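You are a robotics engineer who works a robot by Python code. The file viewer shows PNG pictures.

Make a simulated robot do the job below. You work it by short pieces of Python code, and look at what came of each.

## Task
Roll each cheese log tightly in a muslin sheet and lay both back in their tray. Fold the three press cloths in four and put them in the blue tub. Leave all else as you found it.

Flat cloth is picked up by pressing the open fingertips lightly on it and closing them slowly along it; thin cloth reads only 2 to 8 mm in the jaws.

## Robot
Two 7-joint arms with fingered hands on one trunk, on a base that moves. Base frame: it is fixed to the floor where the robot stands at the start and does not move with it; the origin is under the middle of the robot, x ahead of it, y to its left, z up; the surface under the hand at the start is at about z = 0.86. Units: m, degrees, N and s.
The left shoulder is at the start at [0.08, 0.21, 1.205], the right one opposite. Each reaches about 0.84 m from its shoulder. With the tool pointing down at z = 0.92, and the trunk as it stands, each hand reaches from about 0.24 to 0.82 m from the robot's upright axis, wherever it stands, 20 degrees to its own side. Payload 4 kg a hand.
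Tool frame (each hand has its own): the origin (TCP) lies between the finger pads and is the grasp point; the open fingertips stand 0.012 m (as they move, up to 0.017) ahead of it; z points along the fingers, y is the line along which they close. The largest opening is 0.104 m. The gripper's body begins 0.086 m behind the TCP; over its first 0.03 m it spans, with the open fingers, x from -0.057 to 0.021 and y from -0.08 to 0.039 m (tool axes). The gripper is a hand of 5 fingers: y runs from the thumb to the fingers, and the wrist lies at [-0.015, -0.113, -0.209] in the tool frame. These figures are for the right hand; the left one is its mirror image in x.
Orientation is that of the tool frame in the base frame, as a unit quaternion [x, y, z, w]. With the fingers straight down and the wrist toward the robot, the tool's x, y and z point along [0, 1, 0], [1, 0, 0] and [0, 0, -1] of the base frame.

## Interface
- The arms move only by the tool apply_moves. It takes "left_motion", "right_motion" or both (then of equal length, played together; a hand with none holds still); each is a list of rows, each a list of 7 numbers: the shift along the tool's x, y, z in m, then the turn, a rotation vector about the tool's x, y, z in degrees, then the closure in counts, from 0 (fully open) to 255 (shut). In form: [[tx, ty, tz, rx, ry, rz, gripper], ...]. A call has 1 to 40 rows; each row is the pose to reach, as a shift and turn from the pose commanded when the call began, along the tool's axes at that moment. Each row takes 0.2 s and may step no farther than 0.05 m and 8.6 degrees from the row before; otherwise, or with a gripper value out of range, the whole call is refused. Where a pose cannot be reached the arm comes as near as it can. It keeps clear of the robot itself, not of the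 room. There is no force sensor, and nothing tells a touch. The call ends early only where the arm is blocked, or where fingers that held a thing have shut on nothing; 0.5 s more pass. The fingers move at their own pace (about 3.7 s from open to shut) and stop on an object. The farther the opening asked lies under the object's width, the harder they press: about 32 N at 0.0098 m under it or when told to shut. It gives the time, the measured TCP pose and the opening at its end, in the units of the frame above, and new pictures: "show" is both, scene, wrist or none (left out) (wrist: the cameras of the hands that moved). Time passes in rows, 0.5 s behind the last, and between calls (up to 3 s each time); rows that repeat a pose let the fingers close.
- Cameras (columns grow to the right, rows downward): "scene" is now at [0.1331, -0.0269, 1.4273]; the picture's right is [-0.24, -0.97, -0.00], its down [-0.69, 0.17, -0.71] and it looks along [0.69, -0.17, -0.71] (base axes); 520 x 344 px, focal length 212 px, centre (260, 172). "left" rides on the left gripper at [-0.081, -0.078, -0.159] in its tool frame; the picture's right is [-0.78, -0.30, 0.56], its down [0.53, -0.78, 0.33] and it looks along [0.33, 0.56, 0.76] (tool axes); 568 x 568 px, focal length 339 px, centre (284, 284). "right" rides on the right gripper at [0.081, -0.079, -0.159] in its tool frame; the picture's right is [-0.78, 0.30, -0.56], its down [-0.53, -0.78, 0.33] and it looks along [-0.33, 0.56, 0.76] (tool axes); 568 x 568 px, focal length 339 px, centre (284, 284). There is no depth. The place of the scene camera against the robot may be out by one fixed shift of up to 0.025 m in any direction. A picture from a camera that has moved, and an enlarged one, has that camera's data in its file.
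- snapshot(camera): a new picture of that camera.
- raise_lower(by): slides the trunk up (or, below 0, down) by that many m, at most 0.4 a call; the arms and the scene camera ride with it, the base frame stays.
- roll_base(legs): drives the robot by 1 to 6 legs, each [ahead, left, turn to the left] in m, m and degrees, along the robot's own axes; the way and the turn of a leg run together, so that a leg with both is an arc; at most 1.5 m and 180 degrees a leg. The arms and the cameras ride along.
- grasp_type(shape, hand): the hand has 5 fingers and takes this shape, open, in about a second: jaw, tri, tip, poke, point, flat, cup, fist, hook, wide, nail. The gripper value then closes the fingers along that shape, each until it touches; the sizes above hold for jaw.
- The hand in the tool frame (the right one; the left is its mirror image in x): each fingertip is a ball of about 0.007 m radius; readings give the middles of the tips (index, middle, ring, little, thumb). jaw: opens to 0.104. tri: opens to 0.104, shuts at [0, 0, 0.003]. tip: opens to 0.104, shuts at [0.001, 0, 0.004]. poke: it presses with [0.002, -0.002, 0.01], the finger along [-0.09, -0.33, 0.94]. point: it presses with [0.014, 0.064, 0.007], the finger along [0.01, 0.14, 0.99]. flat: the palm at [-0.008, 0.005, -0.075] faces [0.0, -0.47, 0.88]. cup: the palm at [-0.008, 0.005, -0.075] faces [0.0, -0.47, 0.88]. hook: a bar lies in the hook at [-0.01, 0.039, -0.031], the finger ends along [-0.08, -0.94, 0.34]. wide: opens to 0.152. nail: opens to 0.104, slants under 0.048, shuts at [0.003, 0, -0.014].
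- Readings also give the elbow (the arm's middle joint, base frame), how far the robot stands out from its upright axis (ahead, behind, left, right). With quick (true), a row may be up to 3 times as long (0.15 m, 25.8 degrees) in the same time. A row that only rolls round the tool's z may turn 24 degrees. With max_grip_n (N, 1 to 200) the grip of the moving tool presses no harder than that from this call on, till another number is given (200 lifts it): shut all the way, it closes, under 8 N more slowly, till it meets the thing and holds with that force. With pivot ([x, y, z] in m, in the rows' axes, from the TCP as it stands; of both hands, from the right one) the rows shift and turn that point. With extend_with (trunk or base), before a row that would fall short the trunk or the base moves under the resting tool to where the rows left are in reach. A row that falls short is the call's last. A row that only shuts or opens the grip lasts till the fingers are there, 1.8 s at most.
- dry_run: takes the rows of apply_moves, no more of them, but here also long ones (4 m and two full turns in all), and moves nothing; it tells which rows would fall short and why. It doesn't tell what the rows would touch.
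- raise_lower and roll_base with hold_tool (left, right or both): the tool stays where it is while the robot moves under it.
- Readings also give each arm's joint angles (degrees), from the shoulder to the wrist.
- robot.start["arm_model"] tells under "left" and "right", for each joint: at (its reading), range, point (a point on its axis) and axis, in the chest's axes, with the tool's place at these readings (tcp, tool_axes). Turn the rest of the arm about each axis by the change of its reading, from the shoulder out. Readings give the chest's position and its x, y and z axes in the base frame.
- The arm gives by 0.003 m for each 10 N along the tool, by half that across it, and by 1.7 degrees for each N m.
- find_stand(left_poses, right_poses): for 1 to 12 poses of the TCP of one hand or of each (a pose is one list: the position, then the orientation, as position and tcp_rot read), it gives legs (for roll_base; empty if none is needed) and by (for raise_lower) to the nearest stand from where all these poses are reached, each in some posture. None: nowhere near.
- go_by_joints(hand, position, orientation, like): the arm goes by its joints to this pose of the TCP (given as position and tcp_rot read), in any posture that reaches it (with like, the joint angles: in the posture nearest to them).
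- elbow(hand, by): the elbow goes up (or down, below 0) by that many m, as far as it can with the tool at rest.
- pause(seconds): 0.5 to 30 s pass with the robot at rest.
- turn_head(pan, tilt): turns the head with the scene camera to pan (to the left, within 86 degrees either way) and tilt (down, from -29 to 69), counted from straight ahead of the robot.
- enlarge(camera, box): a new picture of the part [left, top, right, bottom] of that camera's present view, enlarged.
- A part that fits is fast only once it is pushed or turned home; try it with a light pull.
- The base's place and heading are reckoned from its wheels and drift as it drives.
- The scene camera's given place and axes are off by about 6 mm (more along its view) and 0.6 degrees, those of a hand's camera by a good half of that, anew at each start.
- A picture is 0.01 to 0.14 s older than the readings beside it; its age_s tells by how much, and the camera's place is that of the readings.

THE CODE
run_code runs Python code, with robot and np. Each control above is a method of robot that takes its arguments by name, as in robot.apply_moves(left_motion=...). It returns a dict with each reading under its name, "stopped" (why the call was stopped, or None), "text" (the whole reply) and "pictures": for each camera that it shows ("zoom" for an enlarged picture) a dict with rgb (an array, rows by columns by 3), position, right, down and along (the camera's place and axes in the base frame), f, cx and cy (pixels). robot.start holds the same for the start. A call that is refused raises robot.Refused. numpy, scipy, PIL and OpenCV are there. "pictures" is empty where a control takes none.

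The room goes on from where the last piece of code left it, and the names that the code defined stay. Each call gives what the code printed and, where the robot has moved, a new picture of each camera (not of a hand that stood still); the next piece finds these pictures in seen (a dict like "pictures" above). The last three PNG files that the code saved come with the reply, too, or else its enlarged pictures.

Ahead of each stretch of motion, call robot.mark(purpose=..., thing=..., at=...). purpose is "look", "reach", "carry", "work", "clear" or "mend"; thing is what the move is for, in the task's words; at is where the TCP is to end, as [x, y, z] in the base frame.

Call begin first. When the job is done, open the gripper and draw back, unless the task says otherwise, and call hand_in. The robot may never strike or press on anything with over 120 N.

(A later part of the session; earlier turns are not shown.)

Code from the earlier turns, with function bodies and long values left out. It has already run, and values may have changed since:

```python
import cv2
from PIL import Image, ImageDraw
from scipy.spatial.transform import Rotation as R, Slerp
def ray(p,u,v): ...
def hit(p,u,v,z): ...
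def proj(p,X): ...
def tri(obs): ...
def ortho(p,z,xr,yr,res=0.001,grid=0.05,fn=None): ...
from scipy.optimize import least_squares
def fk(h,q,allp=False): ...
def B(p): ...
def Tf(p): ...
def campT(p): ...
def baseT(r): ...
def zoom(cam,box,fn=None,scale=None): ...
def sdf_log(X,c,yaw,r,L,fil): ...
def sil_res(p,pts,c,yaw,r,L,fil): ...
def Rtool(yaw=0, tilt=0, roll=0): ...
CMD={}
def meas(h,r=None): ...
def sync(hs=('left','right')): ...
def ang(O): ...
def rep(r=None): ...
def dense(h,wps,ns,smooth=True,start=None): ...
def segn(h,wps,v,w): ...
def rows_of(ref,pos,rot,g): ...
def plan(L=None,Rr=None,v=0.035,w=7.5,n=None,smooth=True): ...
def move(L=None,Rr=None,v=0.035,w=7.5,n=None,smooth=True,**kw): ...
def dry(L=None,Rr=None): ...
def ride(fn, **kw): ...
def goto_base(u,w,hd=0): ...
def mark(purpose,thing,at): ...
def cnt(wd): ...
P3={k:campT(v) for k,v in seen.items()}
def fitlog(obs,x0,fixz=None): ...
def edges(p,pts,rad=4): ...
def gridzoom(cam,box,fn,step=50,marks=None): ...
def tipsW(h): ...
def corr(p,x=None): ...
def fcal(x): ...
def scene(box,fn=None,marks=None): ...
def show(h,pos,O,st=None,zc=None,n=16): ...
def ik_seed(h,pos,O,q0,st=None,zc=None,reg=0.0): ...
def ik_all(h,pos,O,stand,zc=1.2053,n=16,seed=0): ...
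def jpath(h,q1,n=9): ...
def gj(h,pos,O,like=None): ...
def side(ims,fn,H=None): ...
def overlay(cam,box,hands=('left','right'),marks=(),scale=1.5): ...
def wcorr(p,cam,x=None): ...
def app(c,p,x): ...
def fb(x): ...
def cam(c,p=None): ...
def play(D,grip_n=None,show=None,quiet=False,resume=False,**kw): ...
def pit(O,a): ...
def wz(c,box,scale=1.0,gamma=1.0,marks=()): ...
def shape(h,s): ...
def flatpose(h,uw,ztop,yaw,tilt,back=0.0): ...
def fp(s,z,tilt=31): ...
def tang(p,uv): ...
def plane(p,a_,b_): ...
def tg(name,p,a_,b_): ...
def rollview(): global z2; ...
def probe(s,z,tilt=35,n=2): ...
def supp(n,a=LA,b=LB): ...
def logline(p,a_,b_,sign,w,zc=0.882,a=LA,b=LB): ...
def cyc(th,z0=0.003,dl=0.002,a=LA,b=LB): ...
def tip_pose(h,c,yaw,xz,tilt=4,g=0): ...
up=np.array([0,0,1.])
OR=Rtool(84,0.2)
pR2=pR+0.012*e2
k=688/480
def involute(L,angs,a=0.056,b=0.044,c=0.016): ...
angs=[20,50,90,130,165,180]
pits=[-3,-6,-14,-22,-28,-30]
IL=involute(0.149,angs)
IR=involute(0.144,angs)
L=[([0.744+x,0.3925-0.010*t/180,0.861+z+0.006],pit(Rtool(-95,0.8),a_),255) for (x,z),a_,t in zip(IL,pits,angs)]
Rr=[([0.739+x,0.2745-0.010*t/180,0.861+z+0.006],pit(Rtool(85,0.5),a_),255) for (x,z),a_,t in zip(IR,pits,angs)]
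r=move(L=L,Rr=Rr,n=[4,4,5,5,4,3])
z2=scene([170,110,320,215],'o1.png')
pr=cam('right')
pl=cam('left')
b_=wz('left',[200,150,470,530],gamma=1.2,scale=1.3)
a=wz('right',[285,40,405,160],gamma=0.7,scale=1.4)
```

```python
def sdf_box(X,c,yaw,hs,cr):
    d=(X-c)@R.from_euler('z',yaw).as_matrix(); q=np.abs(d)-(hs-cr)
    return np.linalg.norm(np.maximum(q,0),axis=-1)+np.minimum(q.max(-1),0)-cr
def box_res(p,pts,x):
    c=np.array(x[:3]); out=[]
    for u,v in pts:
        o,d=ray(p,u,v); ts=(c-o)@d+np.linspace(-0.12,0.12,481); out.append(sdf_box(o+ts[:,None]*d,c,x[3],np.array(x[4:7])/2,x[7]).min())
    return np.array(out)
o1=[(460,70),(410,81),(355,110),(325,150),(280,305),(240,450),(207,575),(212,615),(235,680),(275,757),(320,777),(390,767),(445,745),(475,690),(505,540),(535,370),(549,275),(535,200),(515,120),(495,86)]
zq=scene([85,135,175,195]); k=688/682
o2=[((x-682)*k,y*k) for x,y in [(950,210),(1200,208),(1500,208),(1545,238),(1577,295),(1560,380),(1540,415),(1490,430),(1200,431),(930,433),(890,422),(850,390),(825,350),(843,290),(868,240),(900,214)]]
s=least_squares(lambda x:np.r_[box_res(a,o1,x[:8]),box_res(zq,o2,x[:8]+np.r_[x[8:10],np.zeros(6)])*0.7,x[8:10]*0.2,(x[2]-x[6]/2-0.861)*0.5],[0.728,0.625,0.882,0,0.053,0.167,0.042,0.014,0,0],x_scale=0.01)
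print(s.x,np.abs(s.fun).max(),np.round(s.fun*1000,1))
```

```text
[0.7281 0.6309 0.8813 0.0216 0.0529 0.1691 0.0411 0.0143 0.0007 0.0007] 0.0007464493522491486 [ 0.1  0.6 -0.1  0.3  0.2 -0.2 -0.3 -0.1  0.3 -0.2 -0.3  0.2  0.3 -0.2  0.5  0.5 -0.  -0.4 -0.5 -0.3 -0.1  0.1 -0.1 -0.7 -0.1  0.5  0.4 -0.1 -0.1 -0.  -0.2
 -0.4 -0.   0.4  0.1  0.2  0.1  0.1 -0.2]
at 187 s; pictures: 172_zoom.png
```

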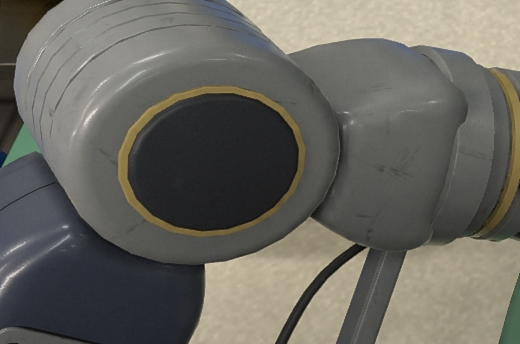

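```python
angs=[165,130,90,50,20,4]; pits=[-28,-22,-14,-6,-3,-3]
IL=involute(0.147,angs); IR=involute(0.143,angs)
L=[([0.744+x,0.381,0.861+z+0.006],pit(Rtool(-93,0.8),a_),255) for (x,z),a_,t in zip(IL,pits,angs)]
Rr=[([0.739+x,0.263,0.861+z+0.006],pit(Rtool(87,0.5),a_),255) for (x,z),a_,t in zip(IR,pits,angs)]
mark('mend','lay the far end of the muslin sheet flat again',Rr[-1][0])
L+=[([0.891,0.382,0.878],pit(Rtool(-93,0.8),-4),255)]; Rr+=[([0.882,0.262,0.878],pit(Rtool(87,0.5),-2),255)]
r=move(L=L,Rr=Rr,n=[2,3,4,4,4,3,1])
mark('clear','the muslin sheet',[0.85,0.2,0.96])
r=move(L=[([0.891,0.402,0.881],None,130),([0.87,0.44,0.93],None,100),([0.79,0.53,0.975],Rtool(-85,0),100)],Rr=[([0.882,0.238,0.881],None,130),([0.865,0.205,0.93],None,60),([0.78,0.19,0.975],Rtool(70,0),10)],n=[9,3,4],resume=True)
z2=scene([170,110,320,215],'o1.png')
```

```text
t=192.1 stopped: None base [0.3012 0.2609 1.    ] chest z 1.206
  left [0.8919 0.3826 0.8776] ytr [-93.2   0.8   3.8] err mm [ 0.9  0.6 -0.4] w 0.0000 elbow [0.61 0.6  1.07] q [ 23  64 -62  47  89 -80 -81]
  right [0.8821 0.2627 0.8768] ytr [87.   0.6 -2.1] err mm [ 0.1  0.7 -1.2] w 0.0027 elbow [ 0.65 -0.05  1.12] q [ 17  73 -85  53 105 -60 -61]
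t=196.9 stopped: None base [0.3012 0.2609 1.    ] chest z 1.207
  left [0.7905 0.5307 0.9754] ytr [-85.2   0.1   0.1] err mm [0.5 0.7 0.4] w 0.0631 elbow [0.52 0.7  1.08] q [ 54  66 -60  75  93 -98 -68]
  right [0.7795 0.1899 0.9742] ytr [70.  -0.1  0.1] err mm [-0.5 -0.1 -0.8] w 0.0983 elbow [ 0.58 -0.17  1.18] q [ 45  84 -90  96  97 -56 -22]
at 197 s; pictures: scene, right, left, o1.png
```

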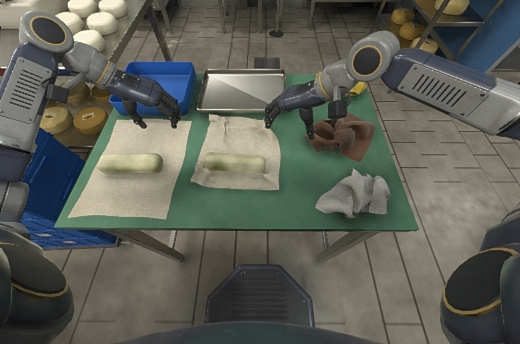

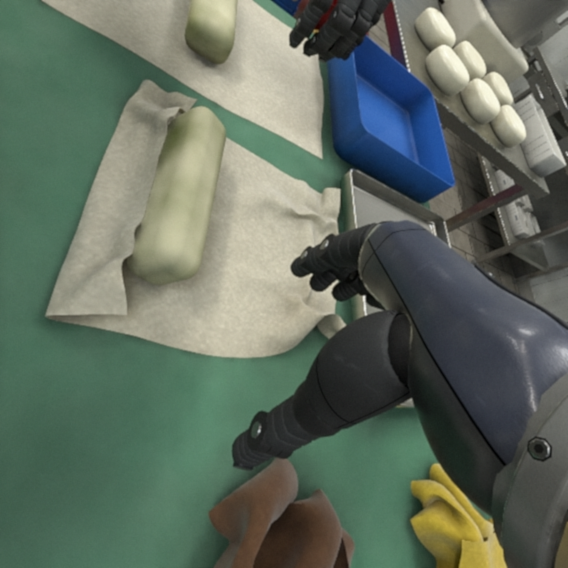

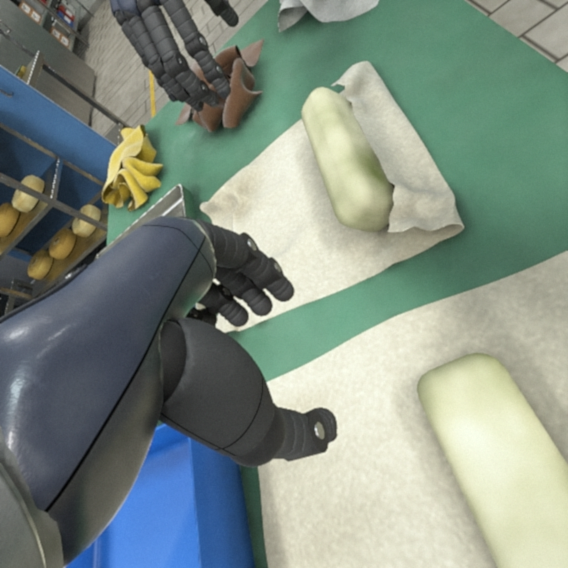

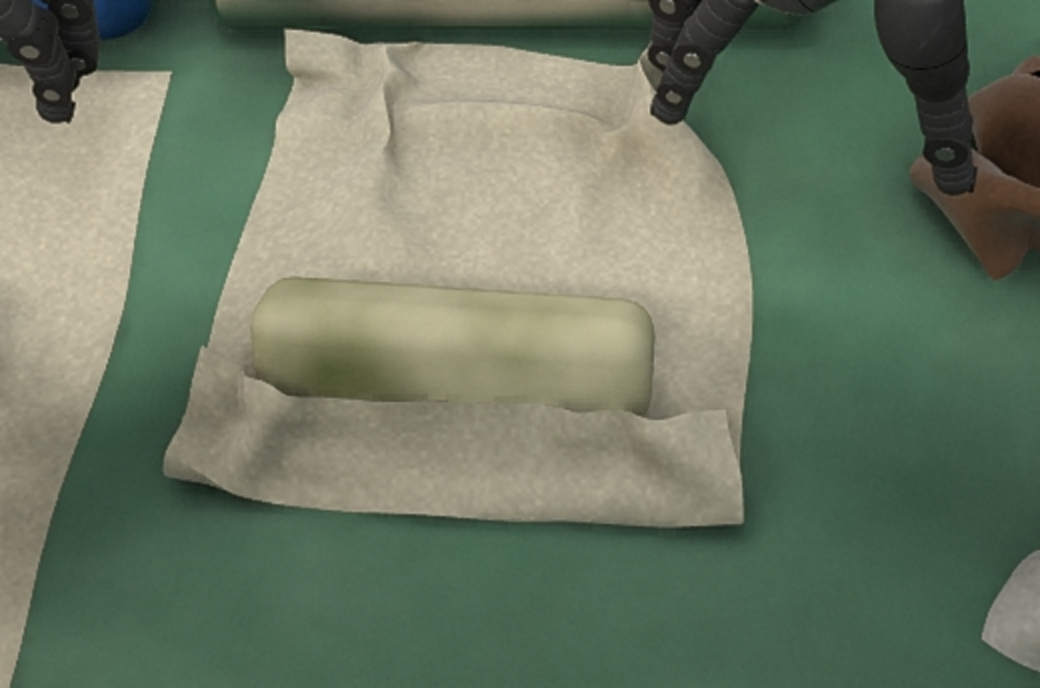

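```python
a=wz('right',[30,70,260,350],gamma=0.8,scale=1.3); b_=wz('left',[280,45,490,255],gamma=1.3,scale=1.3); side([a['rgb'],b_['rgb']],'o1.png')
pr=cam('right'); pl=cam('left')
print('R corner',tri([(pr,127,315),(z2,725,409),(pl,332,84)]))
print('L corner',tri([(pl,387,233),(z2,201,346),(pr,196,99)]))
print('fold R',tri([(pr,45,316),(z2,743,524),(pl,366,62)]),'fold L',tri([(pl,464,227),(z2,165,468),(pr,146,81)]))
print('log',logline(z2,(300,279),(620,300),1,0.34,a=0.053,b=0.041),'right end',hit(z2,655,340,0.89),'left end',hit(z2,251,322,0.895))
print('sheet edges',hit(z2,752,310,0.861),hit(z2,222,300,0.861),hit(z2,286,30,0.861),hit(z2,480,44,0.861))
```

```text
R corner (array([0.7059, 0.2199, 0.8821]), [array([-1.8, -0.5]), array([ 0.1, -0. ]), array([-1. ,  0.6])])
L corner (array([0.7253, 0.4422, 0.8945]), [array([0.2, 0.1]), array([1.2, 1.6]), array([ 0.9, -0.3])])
fold R (array([0.6604, 0.2123, 0.8702]), [array([-0.2,  0.6]), array([ 1.1, -5.5]), array([ 2.1, -0.3])]) fold L (array([0.6782, 0.4567, 0.8728]), [array([-3.8,  0.9]), array([-2.2,  1.4]), array([-1.9, -0.9])])
log (np.float64(0.7324), np.float64(-3.6)) right end [0.7351 0.2499 0.89  ] left end [0.7383 0.4233 0.895 ]
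sheet edges [0.7707 0.2046 0.861 ] [0.7724 0.4494 0.861 ] [0.9428 0.4426 0.861 ] [0.9345 0.3405 0.861 ]
at 197 s; pictures: o1.png
```

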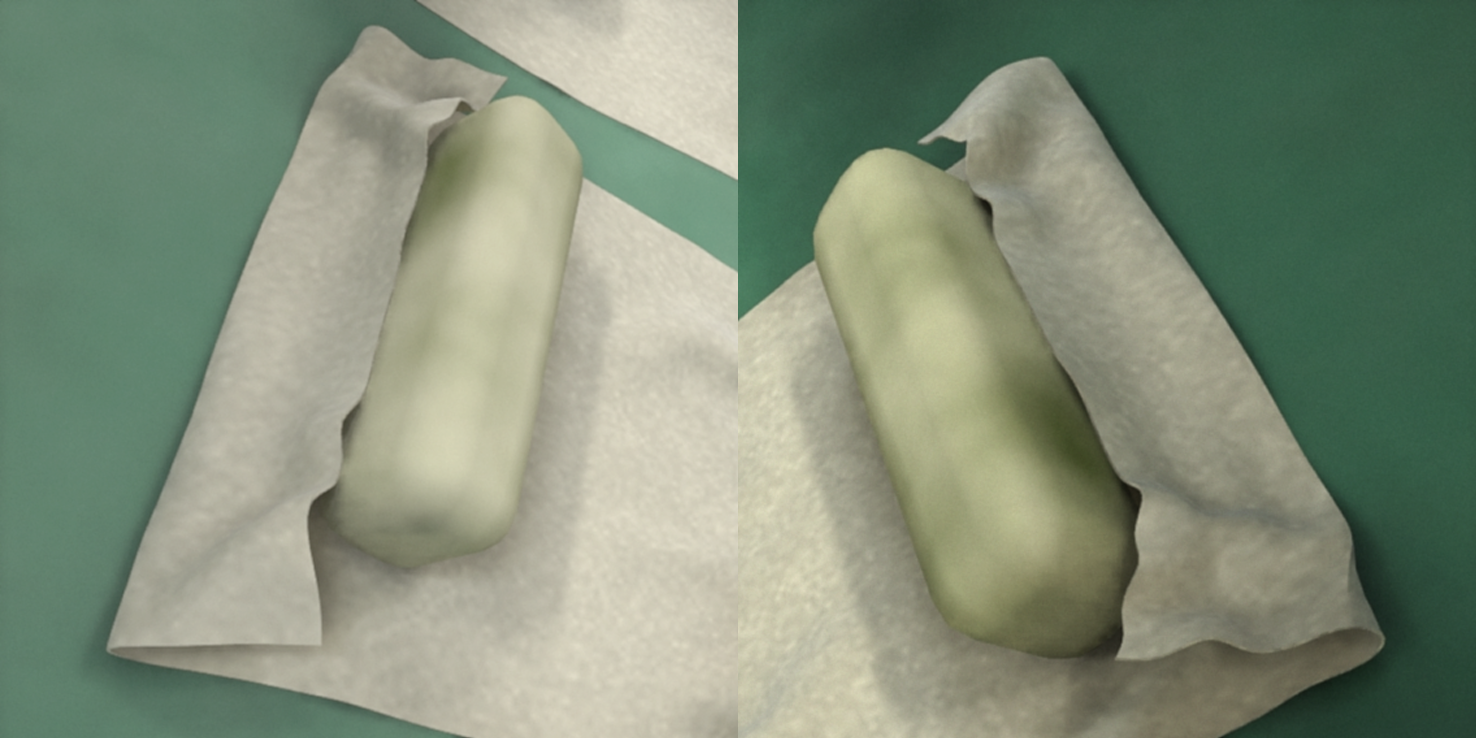

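```python
C1=(0.7324,0.336); YW=-3.6
path=[(-0.040,0.016),(-0.032,0.015),(-0.0305,0.027),(-0.0275,0.037),(-0.020,0.0443),(-0.0097,0.047),(0.0147,0.047),(0.025,0.0445)]
W=[([0.69,0.27,0.96],Rtool(30,4),0),tip_pose('right',C1,YW,(-0.046,0.05),7),tip_pose('right',C1,YW,(-0.043,0.03),4)]+[tip_pose('right',C1,YW,p_,2) for p_ in path]
mark('mend','stroke the muslin flap over the cheese log',W[-1][0])
r=move(Rr=W,n=[6,5,2,2,2,3,2,2,2,4,2])
print(r['right_fingertips']); rollview()
```

```text
t=203.8 stopped: None base [0.3012 0.2609 1.    ] chest z 1.206
  left [0.7891 0.5313 0.9756] ytr [-85.2   0.1   0.1] err mm [-0.9  1.3  0.6] w 0.0631 elbow [0.52 0.7  1.08] q [ 54  66 -60  75  94 -98 -68]
  right [0.6979 0.3502 0.909 ] ytr [-3.8  2.5 -0.1] err mm [-0.2  1.   1.6] w 0.1027 elbow [0.67 0.06 1.12] q [  -5   74  -96   99   35 -100  107]
[[0.0058, 0.0576, 0.0031], [-0.0111, 0.0577, 0.0039], [-0.0267, 0.0599, 0.0001], [-0.0434, 0.0538, -0.018], [-0.0001, -0.059, 0.0018]]
at 204 s; pictures: scene, right, o1.png
```

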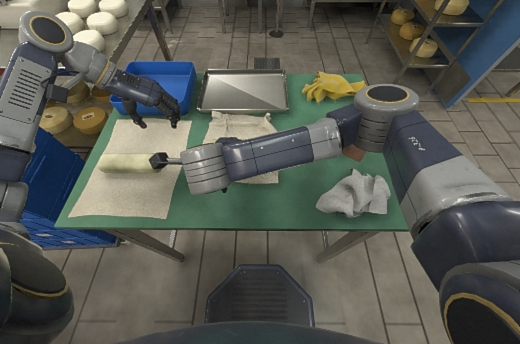

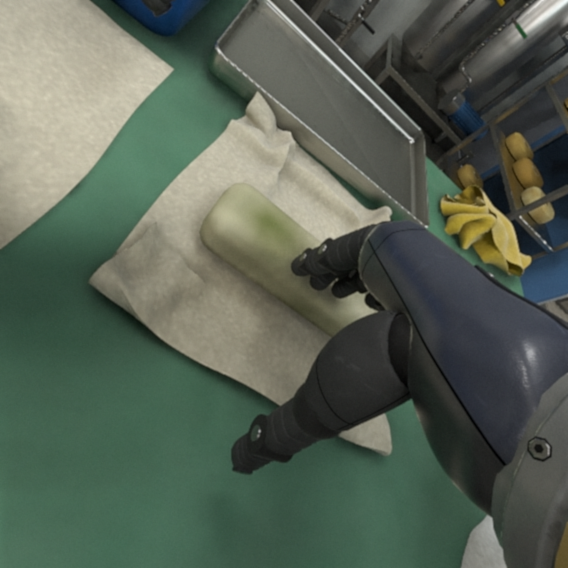

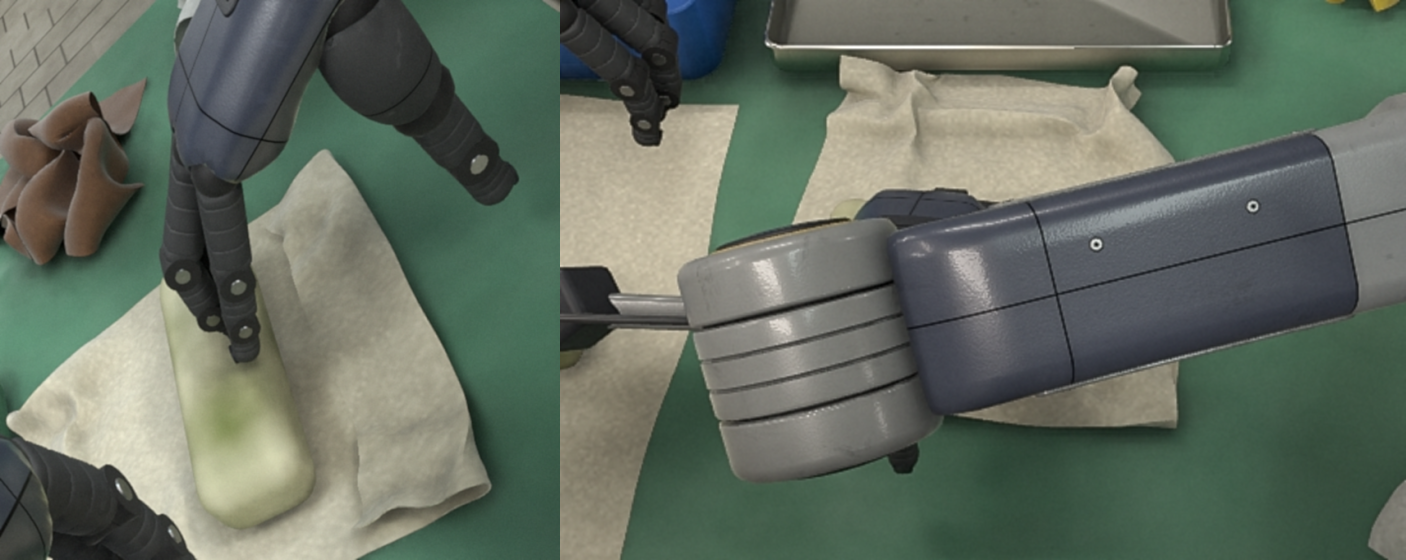

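```python
mark('mend','the corners of the muslin flap',[0.70,0.19,0.95])
p,O=CMD['right']
r=move(Rr=[(p+[-0.008,0,0.025],O,0),([0.70,0.18,0.965],Rtool(20,0),90)],n=[3,8])
z2=scene([170,105,320,210],'o2.png')
a=wz('right',[40,120,400,480],gamma=0.8,scale=1.2); b_=wz('left',[240,45,490,295],gamma=1.3,scale=1.2); side([a['rgb'],b_['rgb']],'o1.png')
```

```text
t=206.6 stopped: None base [0.3012 0.2609 1.    ] chest z 1.207
  left [0.79   0.5312 0.9748] ytr [-85.2   0.1   0.1] err mm [-0.   1.2 -0.2] w 0.0631 elbow [0.52 0.7  1.08] q [ 54  66 -60  75  94 -98 -68]
  right [0.7    0.1802 0.9646] ytr [20.1  0.1  0.2] err mm [-0.   0.2 -0.4] w 0.0690 elbow [ 0.58 -0.17  1.17] q [ 46  83 -96 128  47 -74  68]
at 207 s; pictures: scene, right, o2.png, o1.png
```

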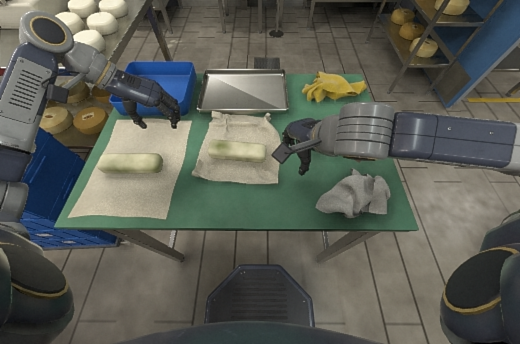

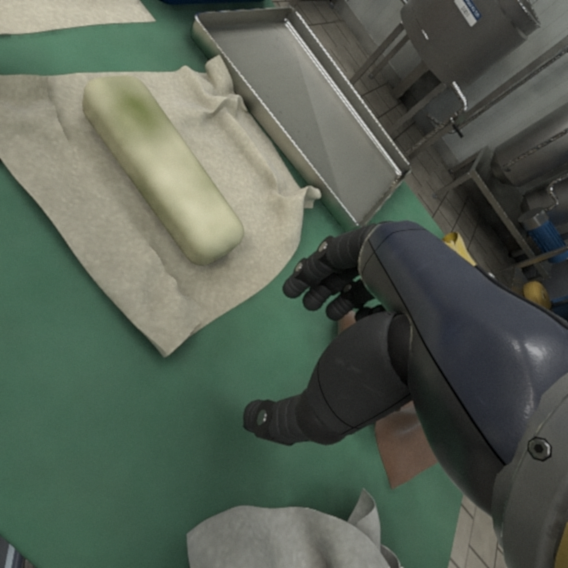

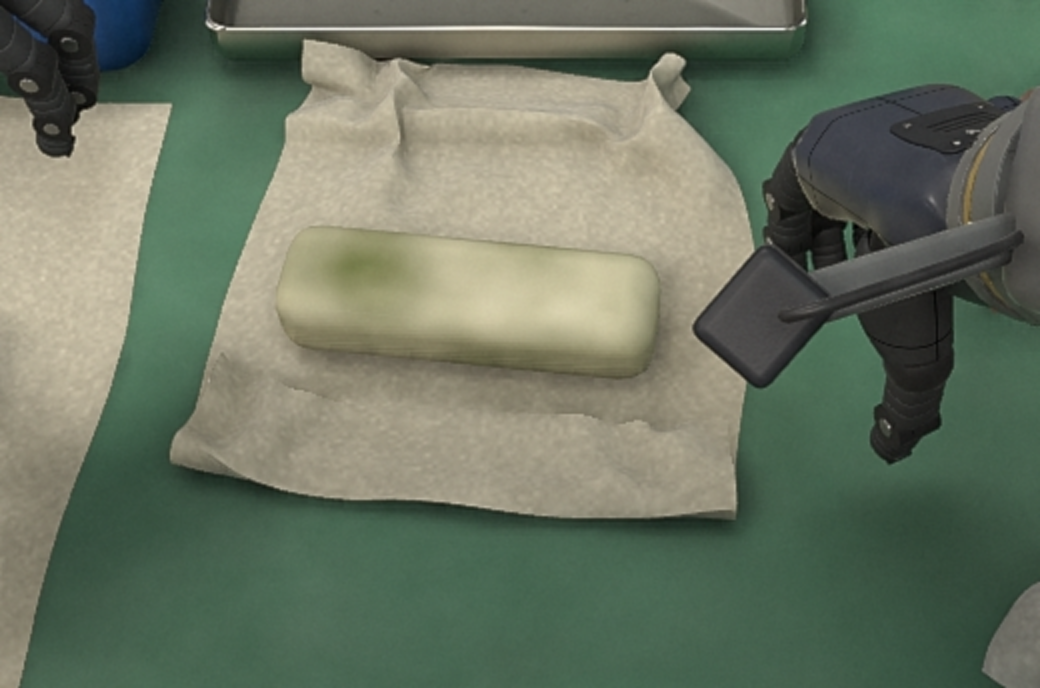

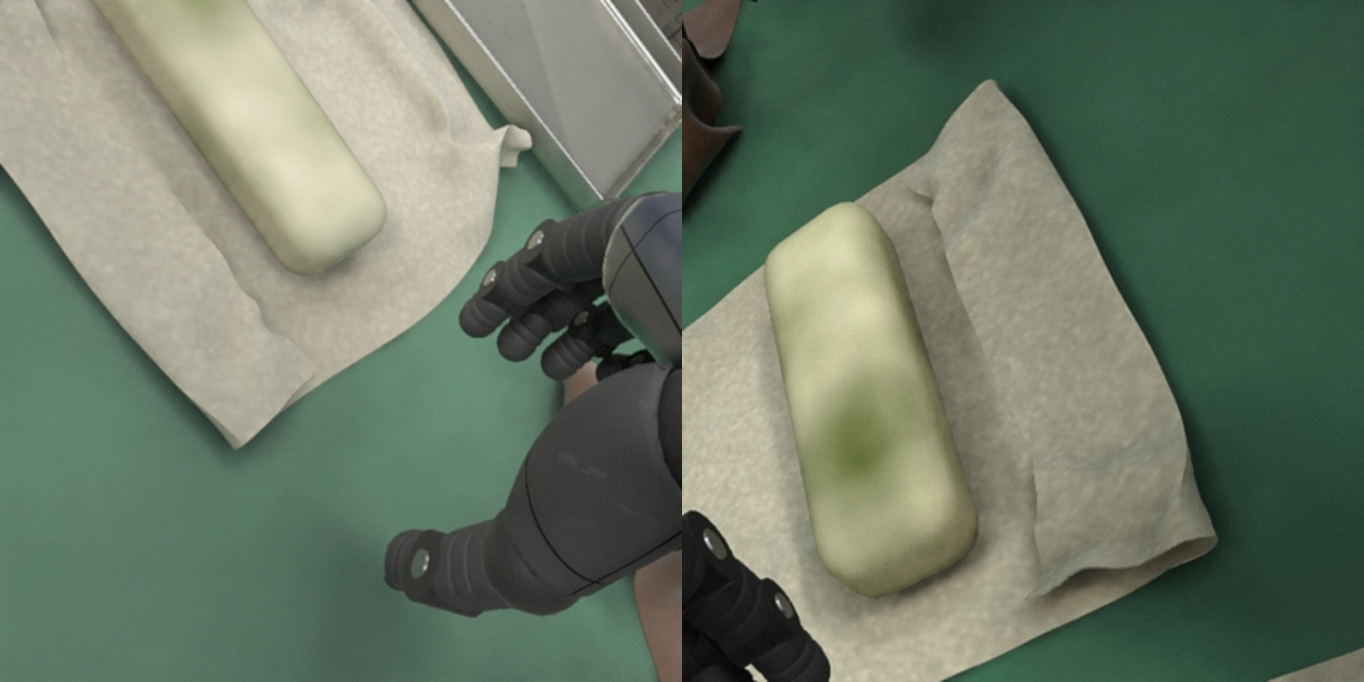

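```python
print('edge',[hit(z2,*uv,0.864) for uv in [(222,354),(285,386),(330,396),(560,414),(650,428)]],hit(a,318,378,0.864),hit(b_,343,597,0.866))
print('fold',[hit(z2,*uv,0.866) for uv in [(170,462),(270,491),(440,505),(600,518),(735,519)]])
print('log near',logline(z2,(320,349),(600,376),-1,0.33,a=0.053,b=0.041),'far',logline(z2,(330,227),(620,253),1,0.33,a=0.053,b=0.041),'ends',hit(z2,276,298,0.895),hit(z2,660,300,0.89))
show('left',[0.65,0.405,0.872],Rtool(-27,0)); show('right',[0.64,0.25,0.872],Rtool(17,0))
```

```text
edge [array([0.7584, 0.4468, 0.864 ]), array([0.7417, 0.4158, 0.864 ]), array([0.7368, 0.395 , 0.864 ]), array([0.7291, 0.2918, 0.864 ]), array([0.7225, 0.2518, 0.864 ])] [0.725  0.2143 0.864 ] [0.7547 0.4415 0.866 ]
fold [array([0.7009, 0.4599, 0.866 ]), array([0.6875, 0.4146, 0.866 ]), array([0.6819, 0.3413, 0.866 ]), array([0.6768, 0.2729, 0.866 ]), array([0.6772, 0.2157, 0.866 ])]
log near (np.float64(0.7761), np.float64(-5.6)) far (np.float64(0.7764), np.float64(-5.4)) ends [0.7679 0.4169 0.895 ] [0.7731 0.2482 0.89  ]
left [0.65, 0.405, 0.872] 16
    [ 79. -30. -64. 129.   1. -90. -52.] [0.33 0.32 0.95]
    [ 54. -16. -49. 129.  10. -89. -35.] [0.31 0.41 0.92]
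    [  93.   35. -115.  129.   26.  -73.   11.] [0.34 0.65 0.96]
    [  82.   50. -115.  129.   28.  -65.   27.] [0.39 0.71 1.02]
right [0.64, 0.25, 0.872] 16
    [  32.   55. -109.  124.   15.  -88.   78.] [ 0.59 -0.09  1.04]
    [  44.   27. -103.  124.   -1.  -92.   50.] [ 0.47 -0.06  0.94]
    [ 13.  -4. -55. 124. -18. -87.  20.] [0.35 0.04 0.91]
    [ 40. -13. -76. 124. -22. -83.  11.] [0.32 0.08 0.92]
at 207 s; pictures: none, as the robot has not moved
```

```python
e1=np.array([np.cos(np.radians(-5)),np.sin(np.radians(-5)),0])
OL,OR=Rtool(-27,0.5),Rtool(17,0.5)
pL=np.array([0.734,0.405,0])-OL@[0.003,0.037,0]; pL[2]=0.8722
pR=np.array([0.717,0.257,0])-OR@[-0.003,0.037,0]; pR[2]=0.8725
mark('mend','the edge of the muslin flap',pR)
r=move(L=[([0.73,0.47,0.965],Rtool(-50,0),108),(pL+[-0.006,0,0.04],OL,110),(pL+0.008*up,OL,110),(pL,OL,110)],Rr=[([0.69,0.215,0.945],Rtool(18,0),108),(pR+[-0.006,0,0.04],OR,110),(pR+0.008*up,OR,110),(pR,OR,110)],n=[5,4,2,3],grip_n=8)
r=move(L=[(pL-0.034*e1,OL,110)],Rr=[(pR-0.025*e1,OR,110)],n=[7],resume=True)
z2=scene([170,125,320,225],'o1.png')
```

```text
t=210.5 stopped: None base [0.3012 0.2609 1.    ] chest z 1.206
  left [0.7003 0.4196 0.8722] ytr [-27.2   0.7  -0.1] err mm [ 0.6  0.5 -0. ] w 0.0597 elbow [0.37 0.63 0.95] q [ 83  32 -99 122  32 -74   3]
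  right [0.6804 0.2489 0.8724] ytr [17.1  0.5 -0. ] err mm [-0.4 -0.1 -0.1] w 0.0597 elbow [ 0.63 -0.09  1.11] q [  28   70 -111  119   25  -78   87]
t=212.4 stopped: None base [0.3012 0.2609 0.9   ] chest z 1.206
  left [0.6665 0.423  0.8722] ytr [-27.2   0.7   0. ] err mm [0.7 0.9 0. ] w 0.0588 elbow [0.34 0.65 0.97] q [  94   36 -111  128   32  -72    6]
  right [0.6557 0.2519 0.8722] ytr [17.1  0.5 -0. ] err mm [-0.1  0.7 -0.3] w 0.0593 elbow [ 0.63 -0.09  1.1 ] q [  26   68 -112  122   22  -83   90]
at 212 s; pictures: scene, right, left, o1.png
```

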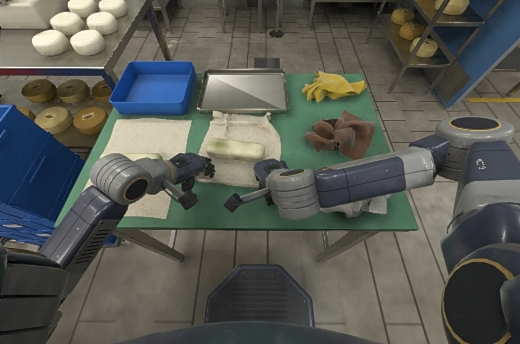

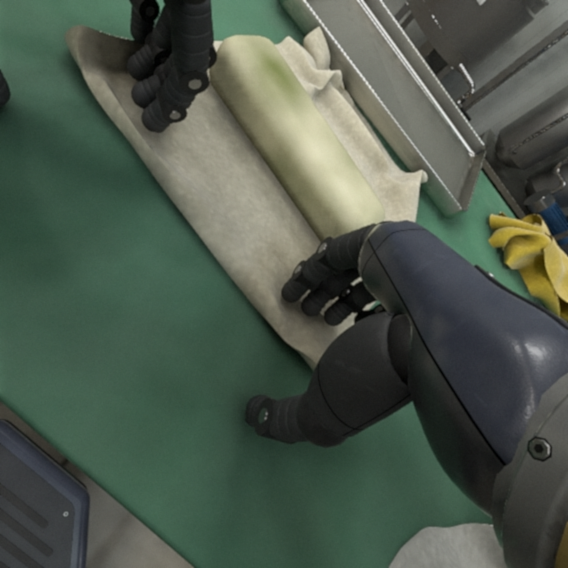

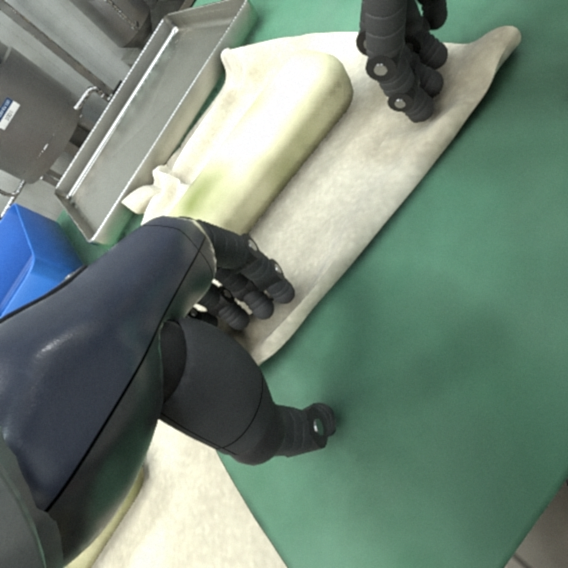

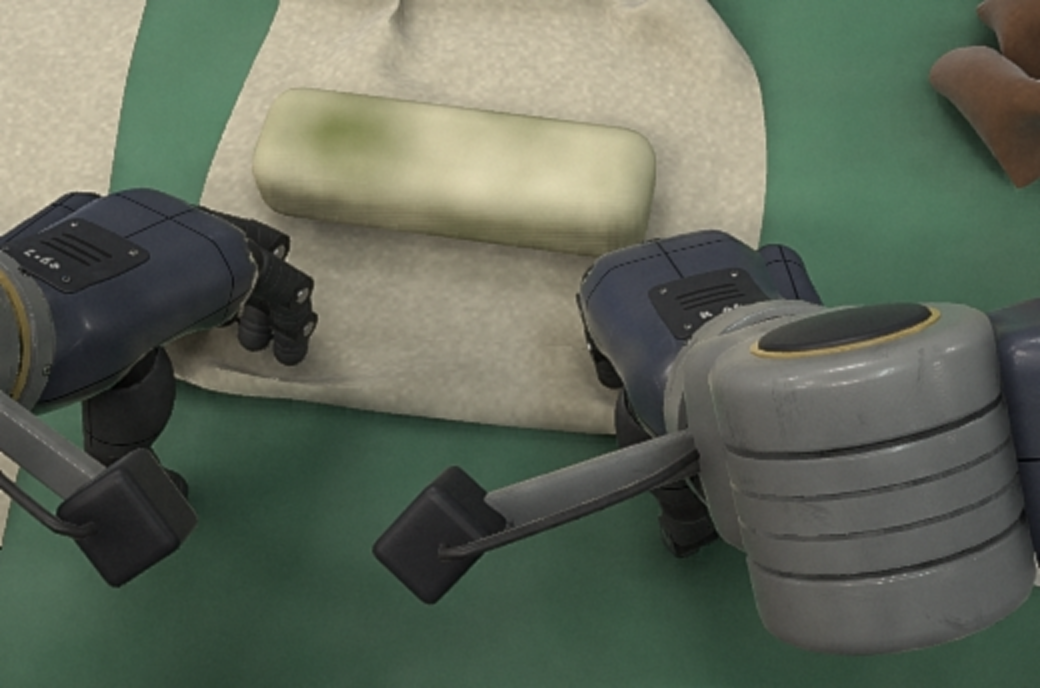

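```python
pL=np.array([0.684,0.412,0.8716]); pR=np.array([0.670,0.2575,0.8719])
mark('work','pinch the edge of the muslin flap',pR)
r=move(L=[(pL,OL,255)],Rr=[(pR,OR,255)],n=[13],resume=True,grip_n=8)
r=move(L=[(pL+0.0005*up,OL,255)],Rr=[(pR+0.0005*up,OR,255)],n=[3],resume=True,grip_n=25)
print(r['left_fingertips'],r['right_fingertips'])
```

```text
t=215.5 stopped: None base [0.3012 0.2609 0.9   ] chest z 1.206
  left [0.685  0.4122 0.8729] ytr [-27.2   0.8  -0. ] err mm [1.  0.2 1.3] w 0.0000 elbow [0.36 0.64 0.96] q [  86   33 -104  124   30  -74    6]
  right [0.6704 0.2579 0.8732] ytr [17.1  0.7  0. ] err mm [0.4 0.4 1.3] w 0.0000 elbow [ 0.63 -0.08  1.1 ] q [  25   69 -110  119   24  -81   88]
t=216.6 stopped: None base [0.3012 0.2609 0.9   ] chest z 1.206
  left [0.6847 0.4119 0.8726] ytr [-27.2   0.6  -0.1] err mm [ 0.7 -0.1  0.5] w 0.0000 elbow [0.37 0.64 0.96] q [  86   33 -104  124   30  -74    6]
  right [0.6697 0.2581 0.8734] ytr [17.1  0.5 -0. ] err mm [-0.3  0.6  1. ] w 0.0000 elbow [ 0.63 -0.08  1.1 ] q [  25   69 -110  119   24  -81   88]
[[-0.0069, 0.0019, 0.0038], [0.0103, 0.0015, 0.0041], [0.0274, -0.0003, 0.0003], [0.0418, 0.0018, -0.0119], [0.0021, 0.001, 0.0029]] [[0.0066, 0.0055, 0.0053], [-0.0073, 0.0013, 0.0048], [-0.0266, -0.001, 0.0012], [-0.0429, 0.0017, -0.012], [0.002, -0.001, 0.0015]]
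at 217 s; pictures: scene, right, left
```

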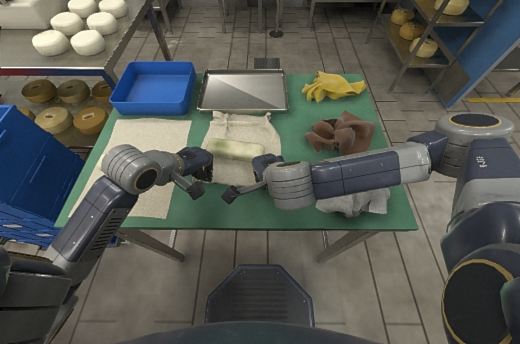

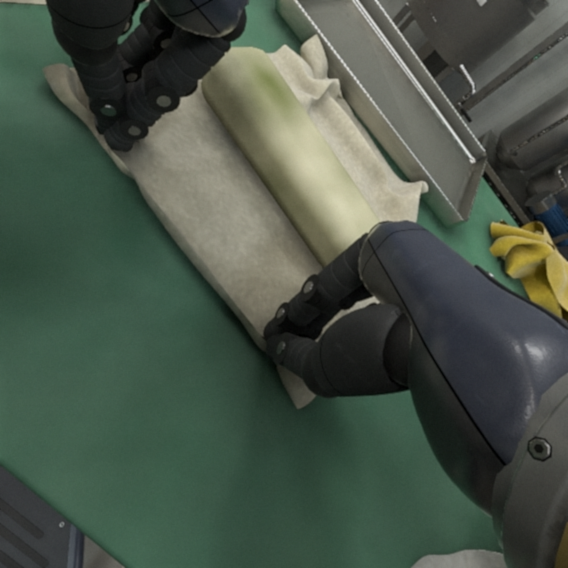

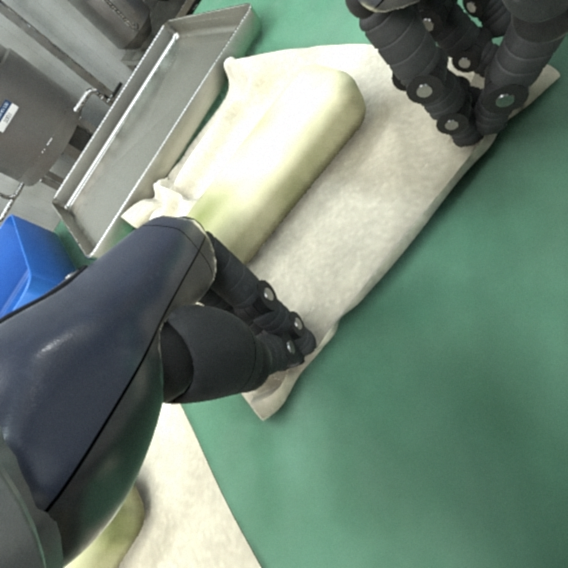

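```python
a=wz('right',[20,30,260,270],gamma=0.8,scale=1.1); a2=wz('right',[190,250,370,430],gamma=0.7,scale=1.1); b_=wz('left',[210,260,390,440],gamma=1.2,scale=1.1); b2=wz('left',[380,40,568,228],gamma=1.2,scale=1.1)
Image.fromarray(np.vstack([np.hstack([a['rgb'],a2['rgb']]),np.hstack([b_['rgb'],b2['rgb']])])).save('o1.png')
pr=cam('right'); print([hit(pr,*uv,0.863) for uv in [(43,68),(135,185),(200,275),(298,408)]])
```

```text
[array([0.6818, 0.4547, 0.863 ]), array([0.675 , 0.3796, 0.863 ]), array([0.6666, 0.3197, 0.863 ]), array([0.6546, 0.2257, 0.863 ])]
at 217 s; pictures: o1.png
```

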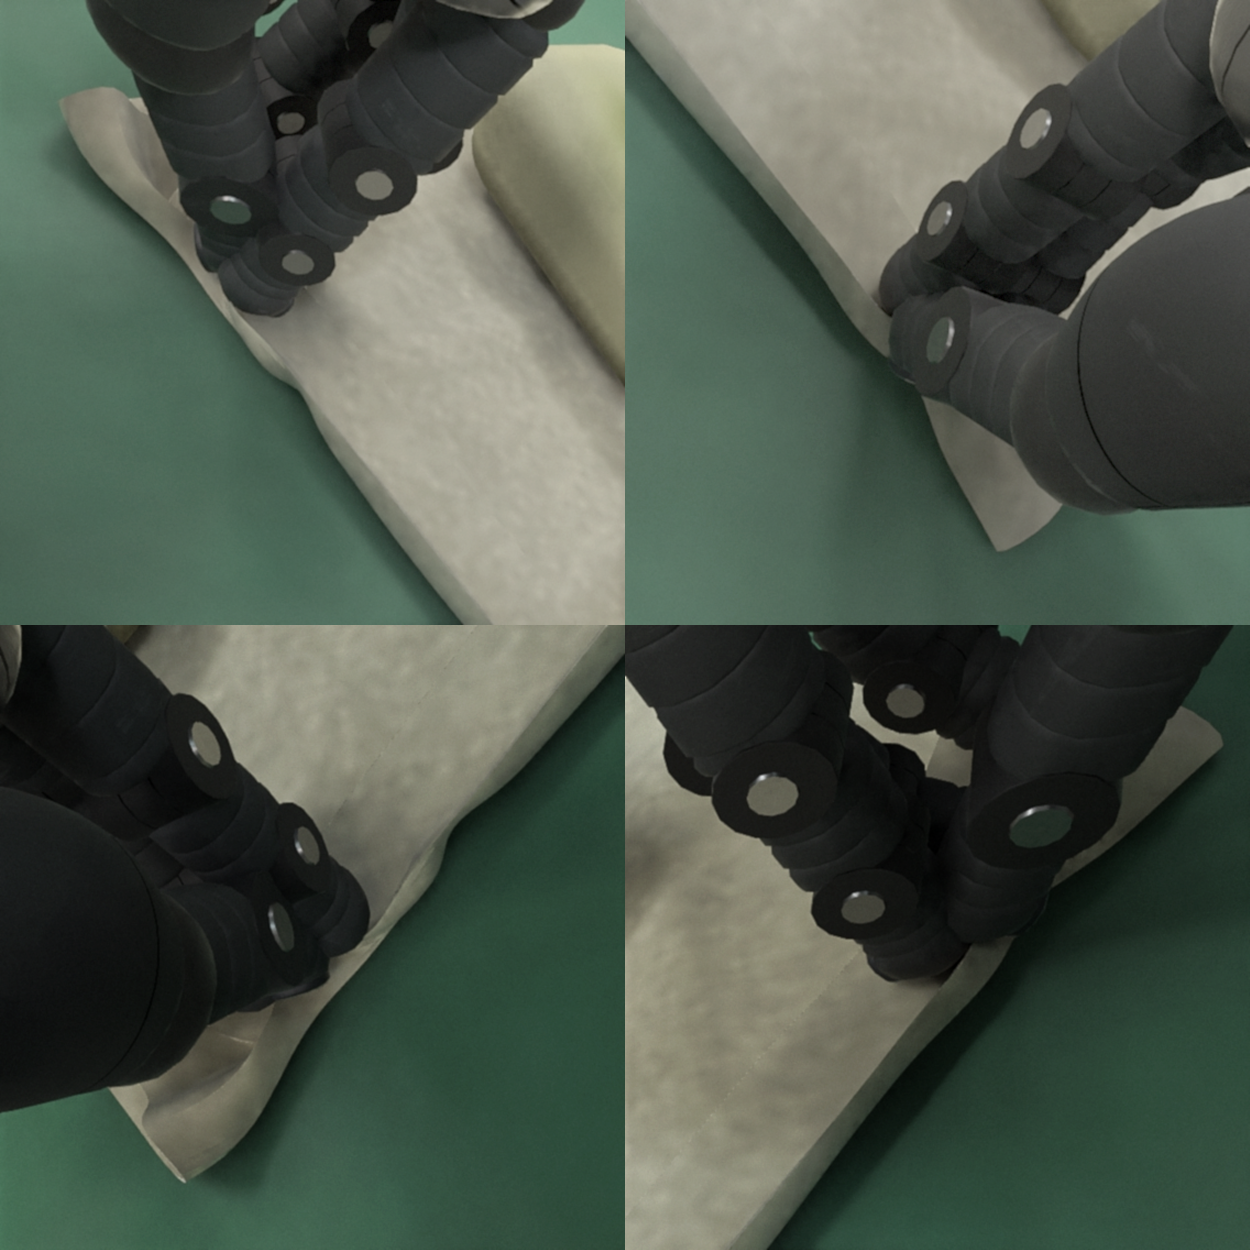

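```python
mark('mend','brush the hem of the muslin flap open',pR-0.05*e1)
def br(p,O): return [(p+0.005*up+0.004*e1,O,255),(p+0.004*up+0.017*e1,O,255),(p+0.0010*up+0.017*e1,O,255),(p+0.0010*up-0.05*e1,O,255),(p+0.03*up-0.06*e1,O,220)]
r=move(L=br(pL,OL),Rr=br(pR,OR),n=[1,1,2,12,3],smooth=False,resume=True)
z2=scene([170,125,320,225],'o1.png')
```

```text
t=220.9 stopped: None base [0.3012 0.2609 1.    ] chest z 1.206
  left [0.6243 0.4183 0.9017] ytr [-27.2   0.6   0. ] err mm [0.1 1.1 0.1] w 0.0121 elbow [0.34 0.7  1.01] q [  93   49 -115  138   33  -70   20]
  right [0.6099 0.2631 0.901 ] ytr [17.1  0.4 -0.1] err mm [-0.4  0.4 -0.9] w 0.0143 elbow [ 0.64 -0.05  1.09] q [  19   66 -108  129   23  -96   94]
at 221 s; pictures: scene, right, left, o1.png
```

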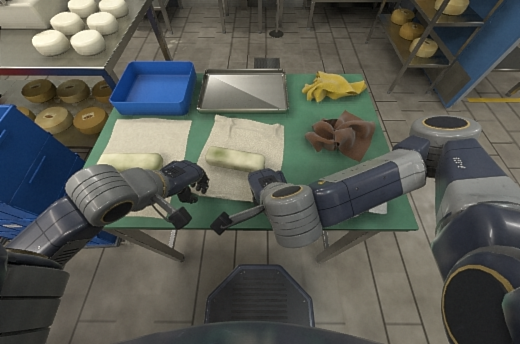

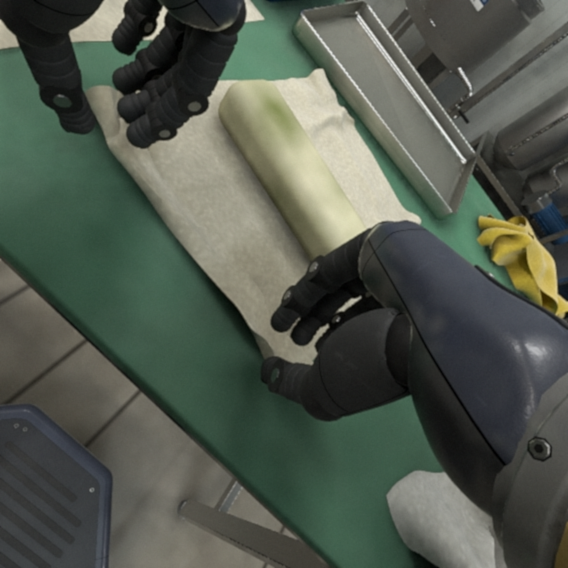

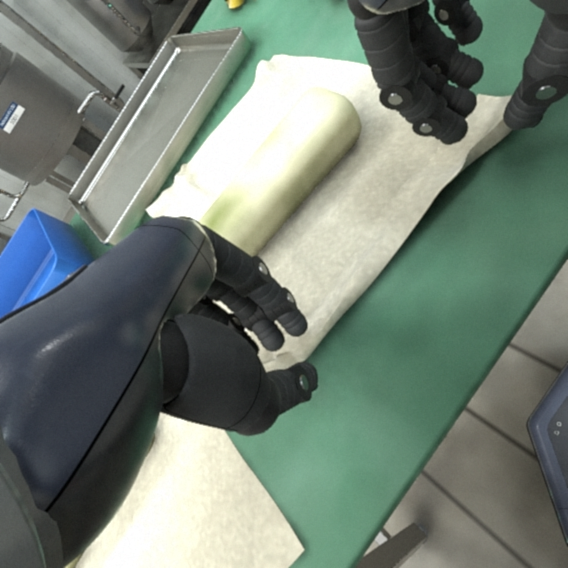

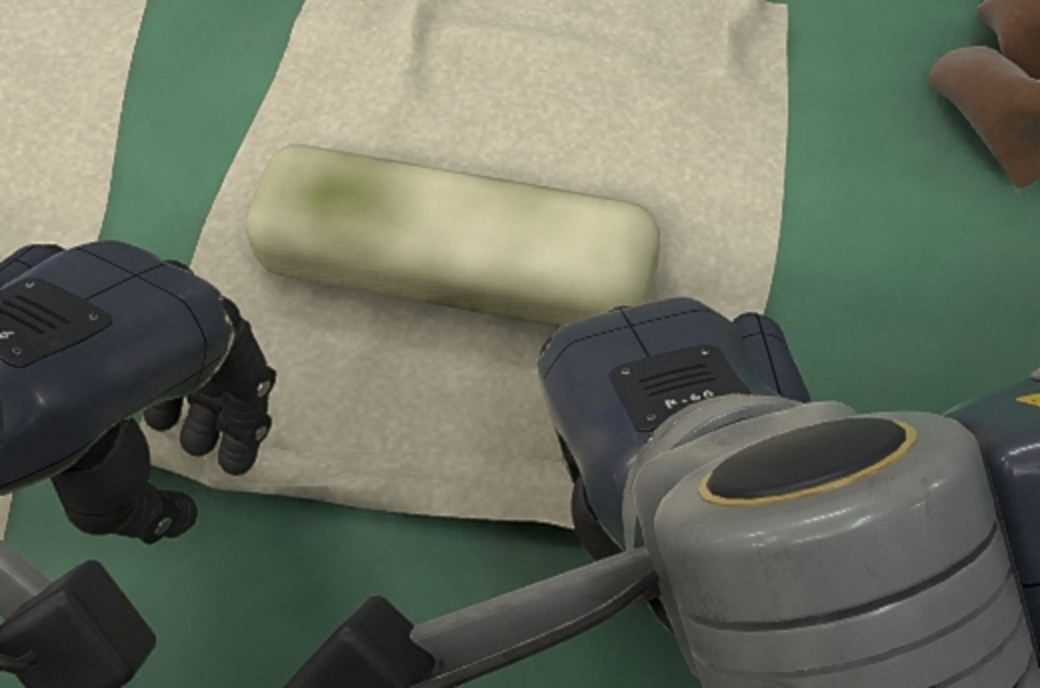

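```python
pr=cam('right'); pl=cam('left')
NL=hit(pr,86,90,0.864); print('NL',NL,'left edge',hit(pr,220,80,0.861),'fold',hit(z2,260,492,0.865),hit(z2,520,521,0.865),'right edge',hit(pl,508,97,0.862),hit(pl,478,95,0.862),hit(z2,765,312,0.861))
print('log near',logline(z2,(300,279),(540,322),-1,0.335,a=0.053,b=0.041),'far',logline(z2,(320,147),(620,201),1,0.335,a=0.053,b=0.041),'ends',hit(z2,246,228,0.895),hit(z2,660,245,0.89))
OL,OR=Rtool(-95,0.5),Rtool(79,0.5)
mark('reach','the near corners of the right muslin sheet',[0.645,0.25,0.872])
r=move(L=[([0.645,0.43,0.915],Rtool(-65,0.5),150),([0.668,0.432,0.895],OL,110)],Rr=[([0.62,0.25,0.915],Rtool(52,0.5),150),([0.64,0.245,0.895],OR,110)],n=[5,5],resume=True)
```

```text
NL [0.6531 0.4619 0.864 ] left edge [0.7734 0.4447 0.861 ] fold [0.6364 0.4065 0.865 ] [0.6258 0.3042 0.865 ] right edge [0.6252 0.2205 0.862 ] [0.6437 0.2209 0.862 ] [0.7235 0.2058 0.861 ]
log near (np.float64(0.7439), np.float64(-10.7)) far (np.float64(0.7446), np.float64(-11.4)) ends [0.74   0.4202 0.895 ] [0.7377 0.2508 0.89  ]
t=224.4 stopped: None base [0.3012 0.2609 1.    ] chest z 1.206
  left [0.6684 0.4324 0.8947] ytr [-94.9   0.6   0.1] err mm [ 0.4  0.4 -0.3] w 0.0592 elbow [0.46 0.73 1.08] q [ 68  65 -94 104  98 -74 -64]
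  right [0.6399 0.2454 0.8937] ytr [78.6  0.3  0.2] err mm [-0.1  0.4 -1.3] w 0.0581 elbow [ 0.62 -0.11  1.28] q [  32  102 -125  117   74  -17   15]
at 224 s; pictures: scene, right, left
```

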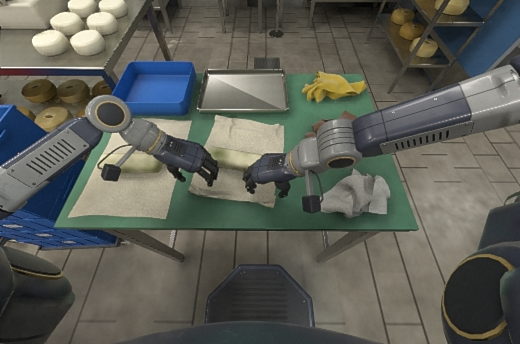

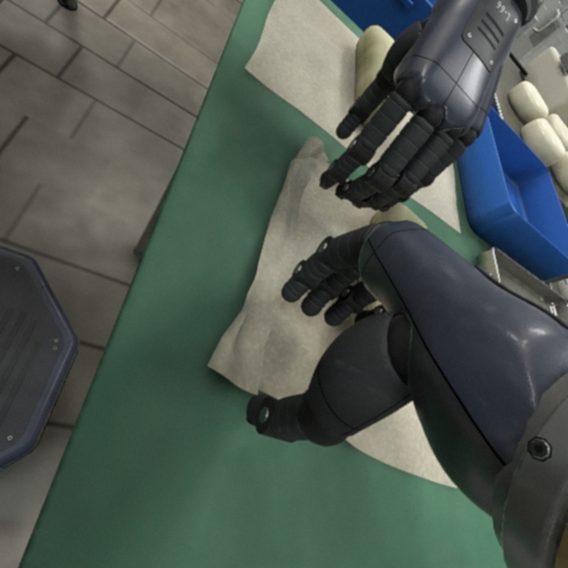

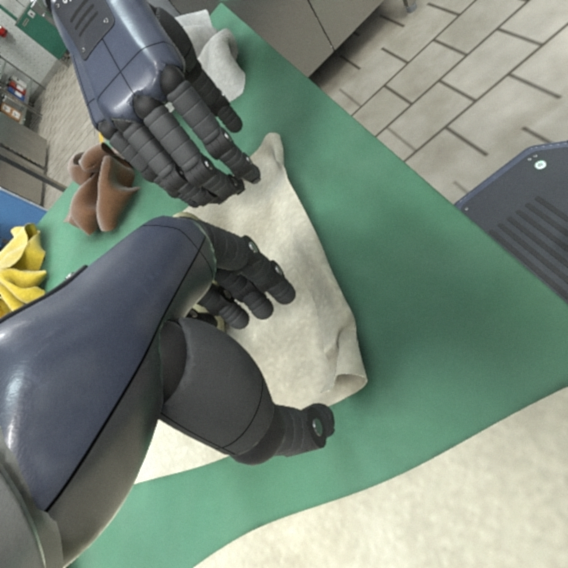

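```python
pr=cam('right'); pl=cam('left')
print('NR',tri([(pr,208,366),(pl,275,133)]),hit(pr,255,395,0.861),'fold',hit(pr,245,303,0.865),hit(pr,262,250,0.865))
print('NL',tri([(pl,366,381),(pr,314,138)]),hit(pl,332,404,0.861),'fold',hit(pl,355,320,0.865))
```

```text
NR (array([0.6092, 0.2299, 0.8671]), [array([2. , 0.8]), array([ 1.2, -0.5])]) [0.6441 0.2228 0.861 ] fold [0.6228 0.2765 0.865 ] [0.6271 0.3214 0.865 ]
NL (array([0.6498, 0.4599, 0.8723]), [array([-4.8,  1.4]), array([-2.6, -1.3])]) [0.6747 0.4581 0.861 ] fold [0.6368 0.4248 0.865 ]
at 224 s; pictures: none, as the robot has not moved
```

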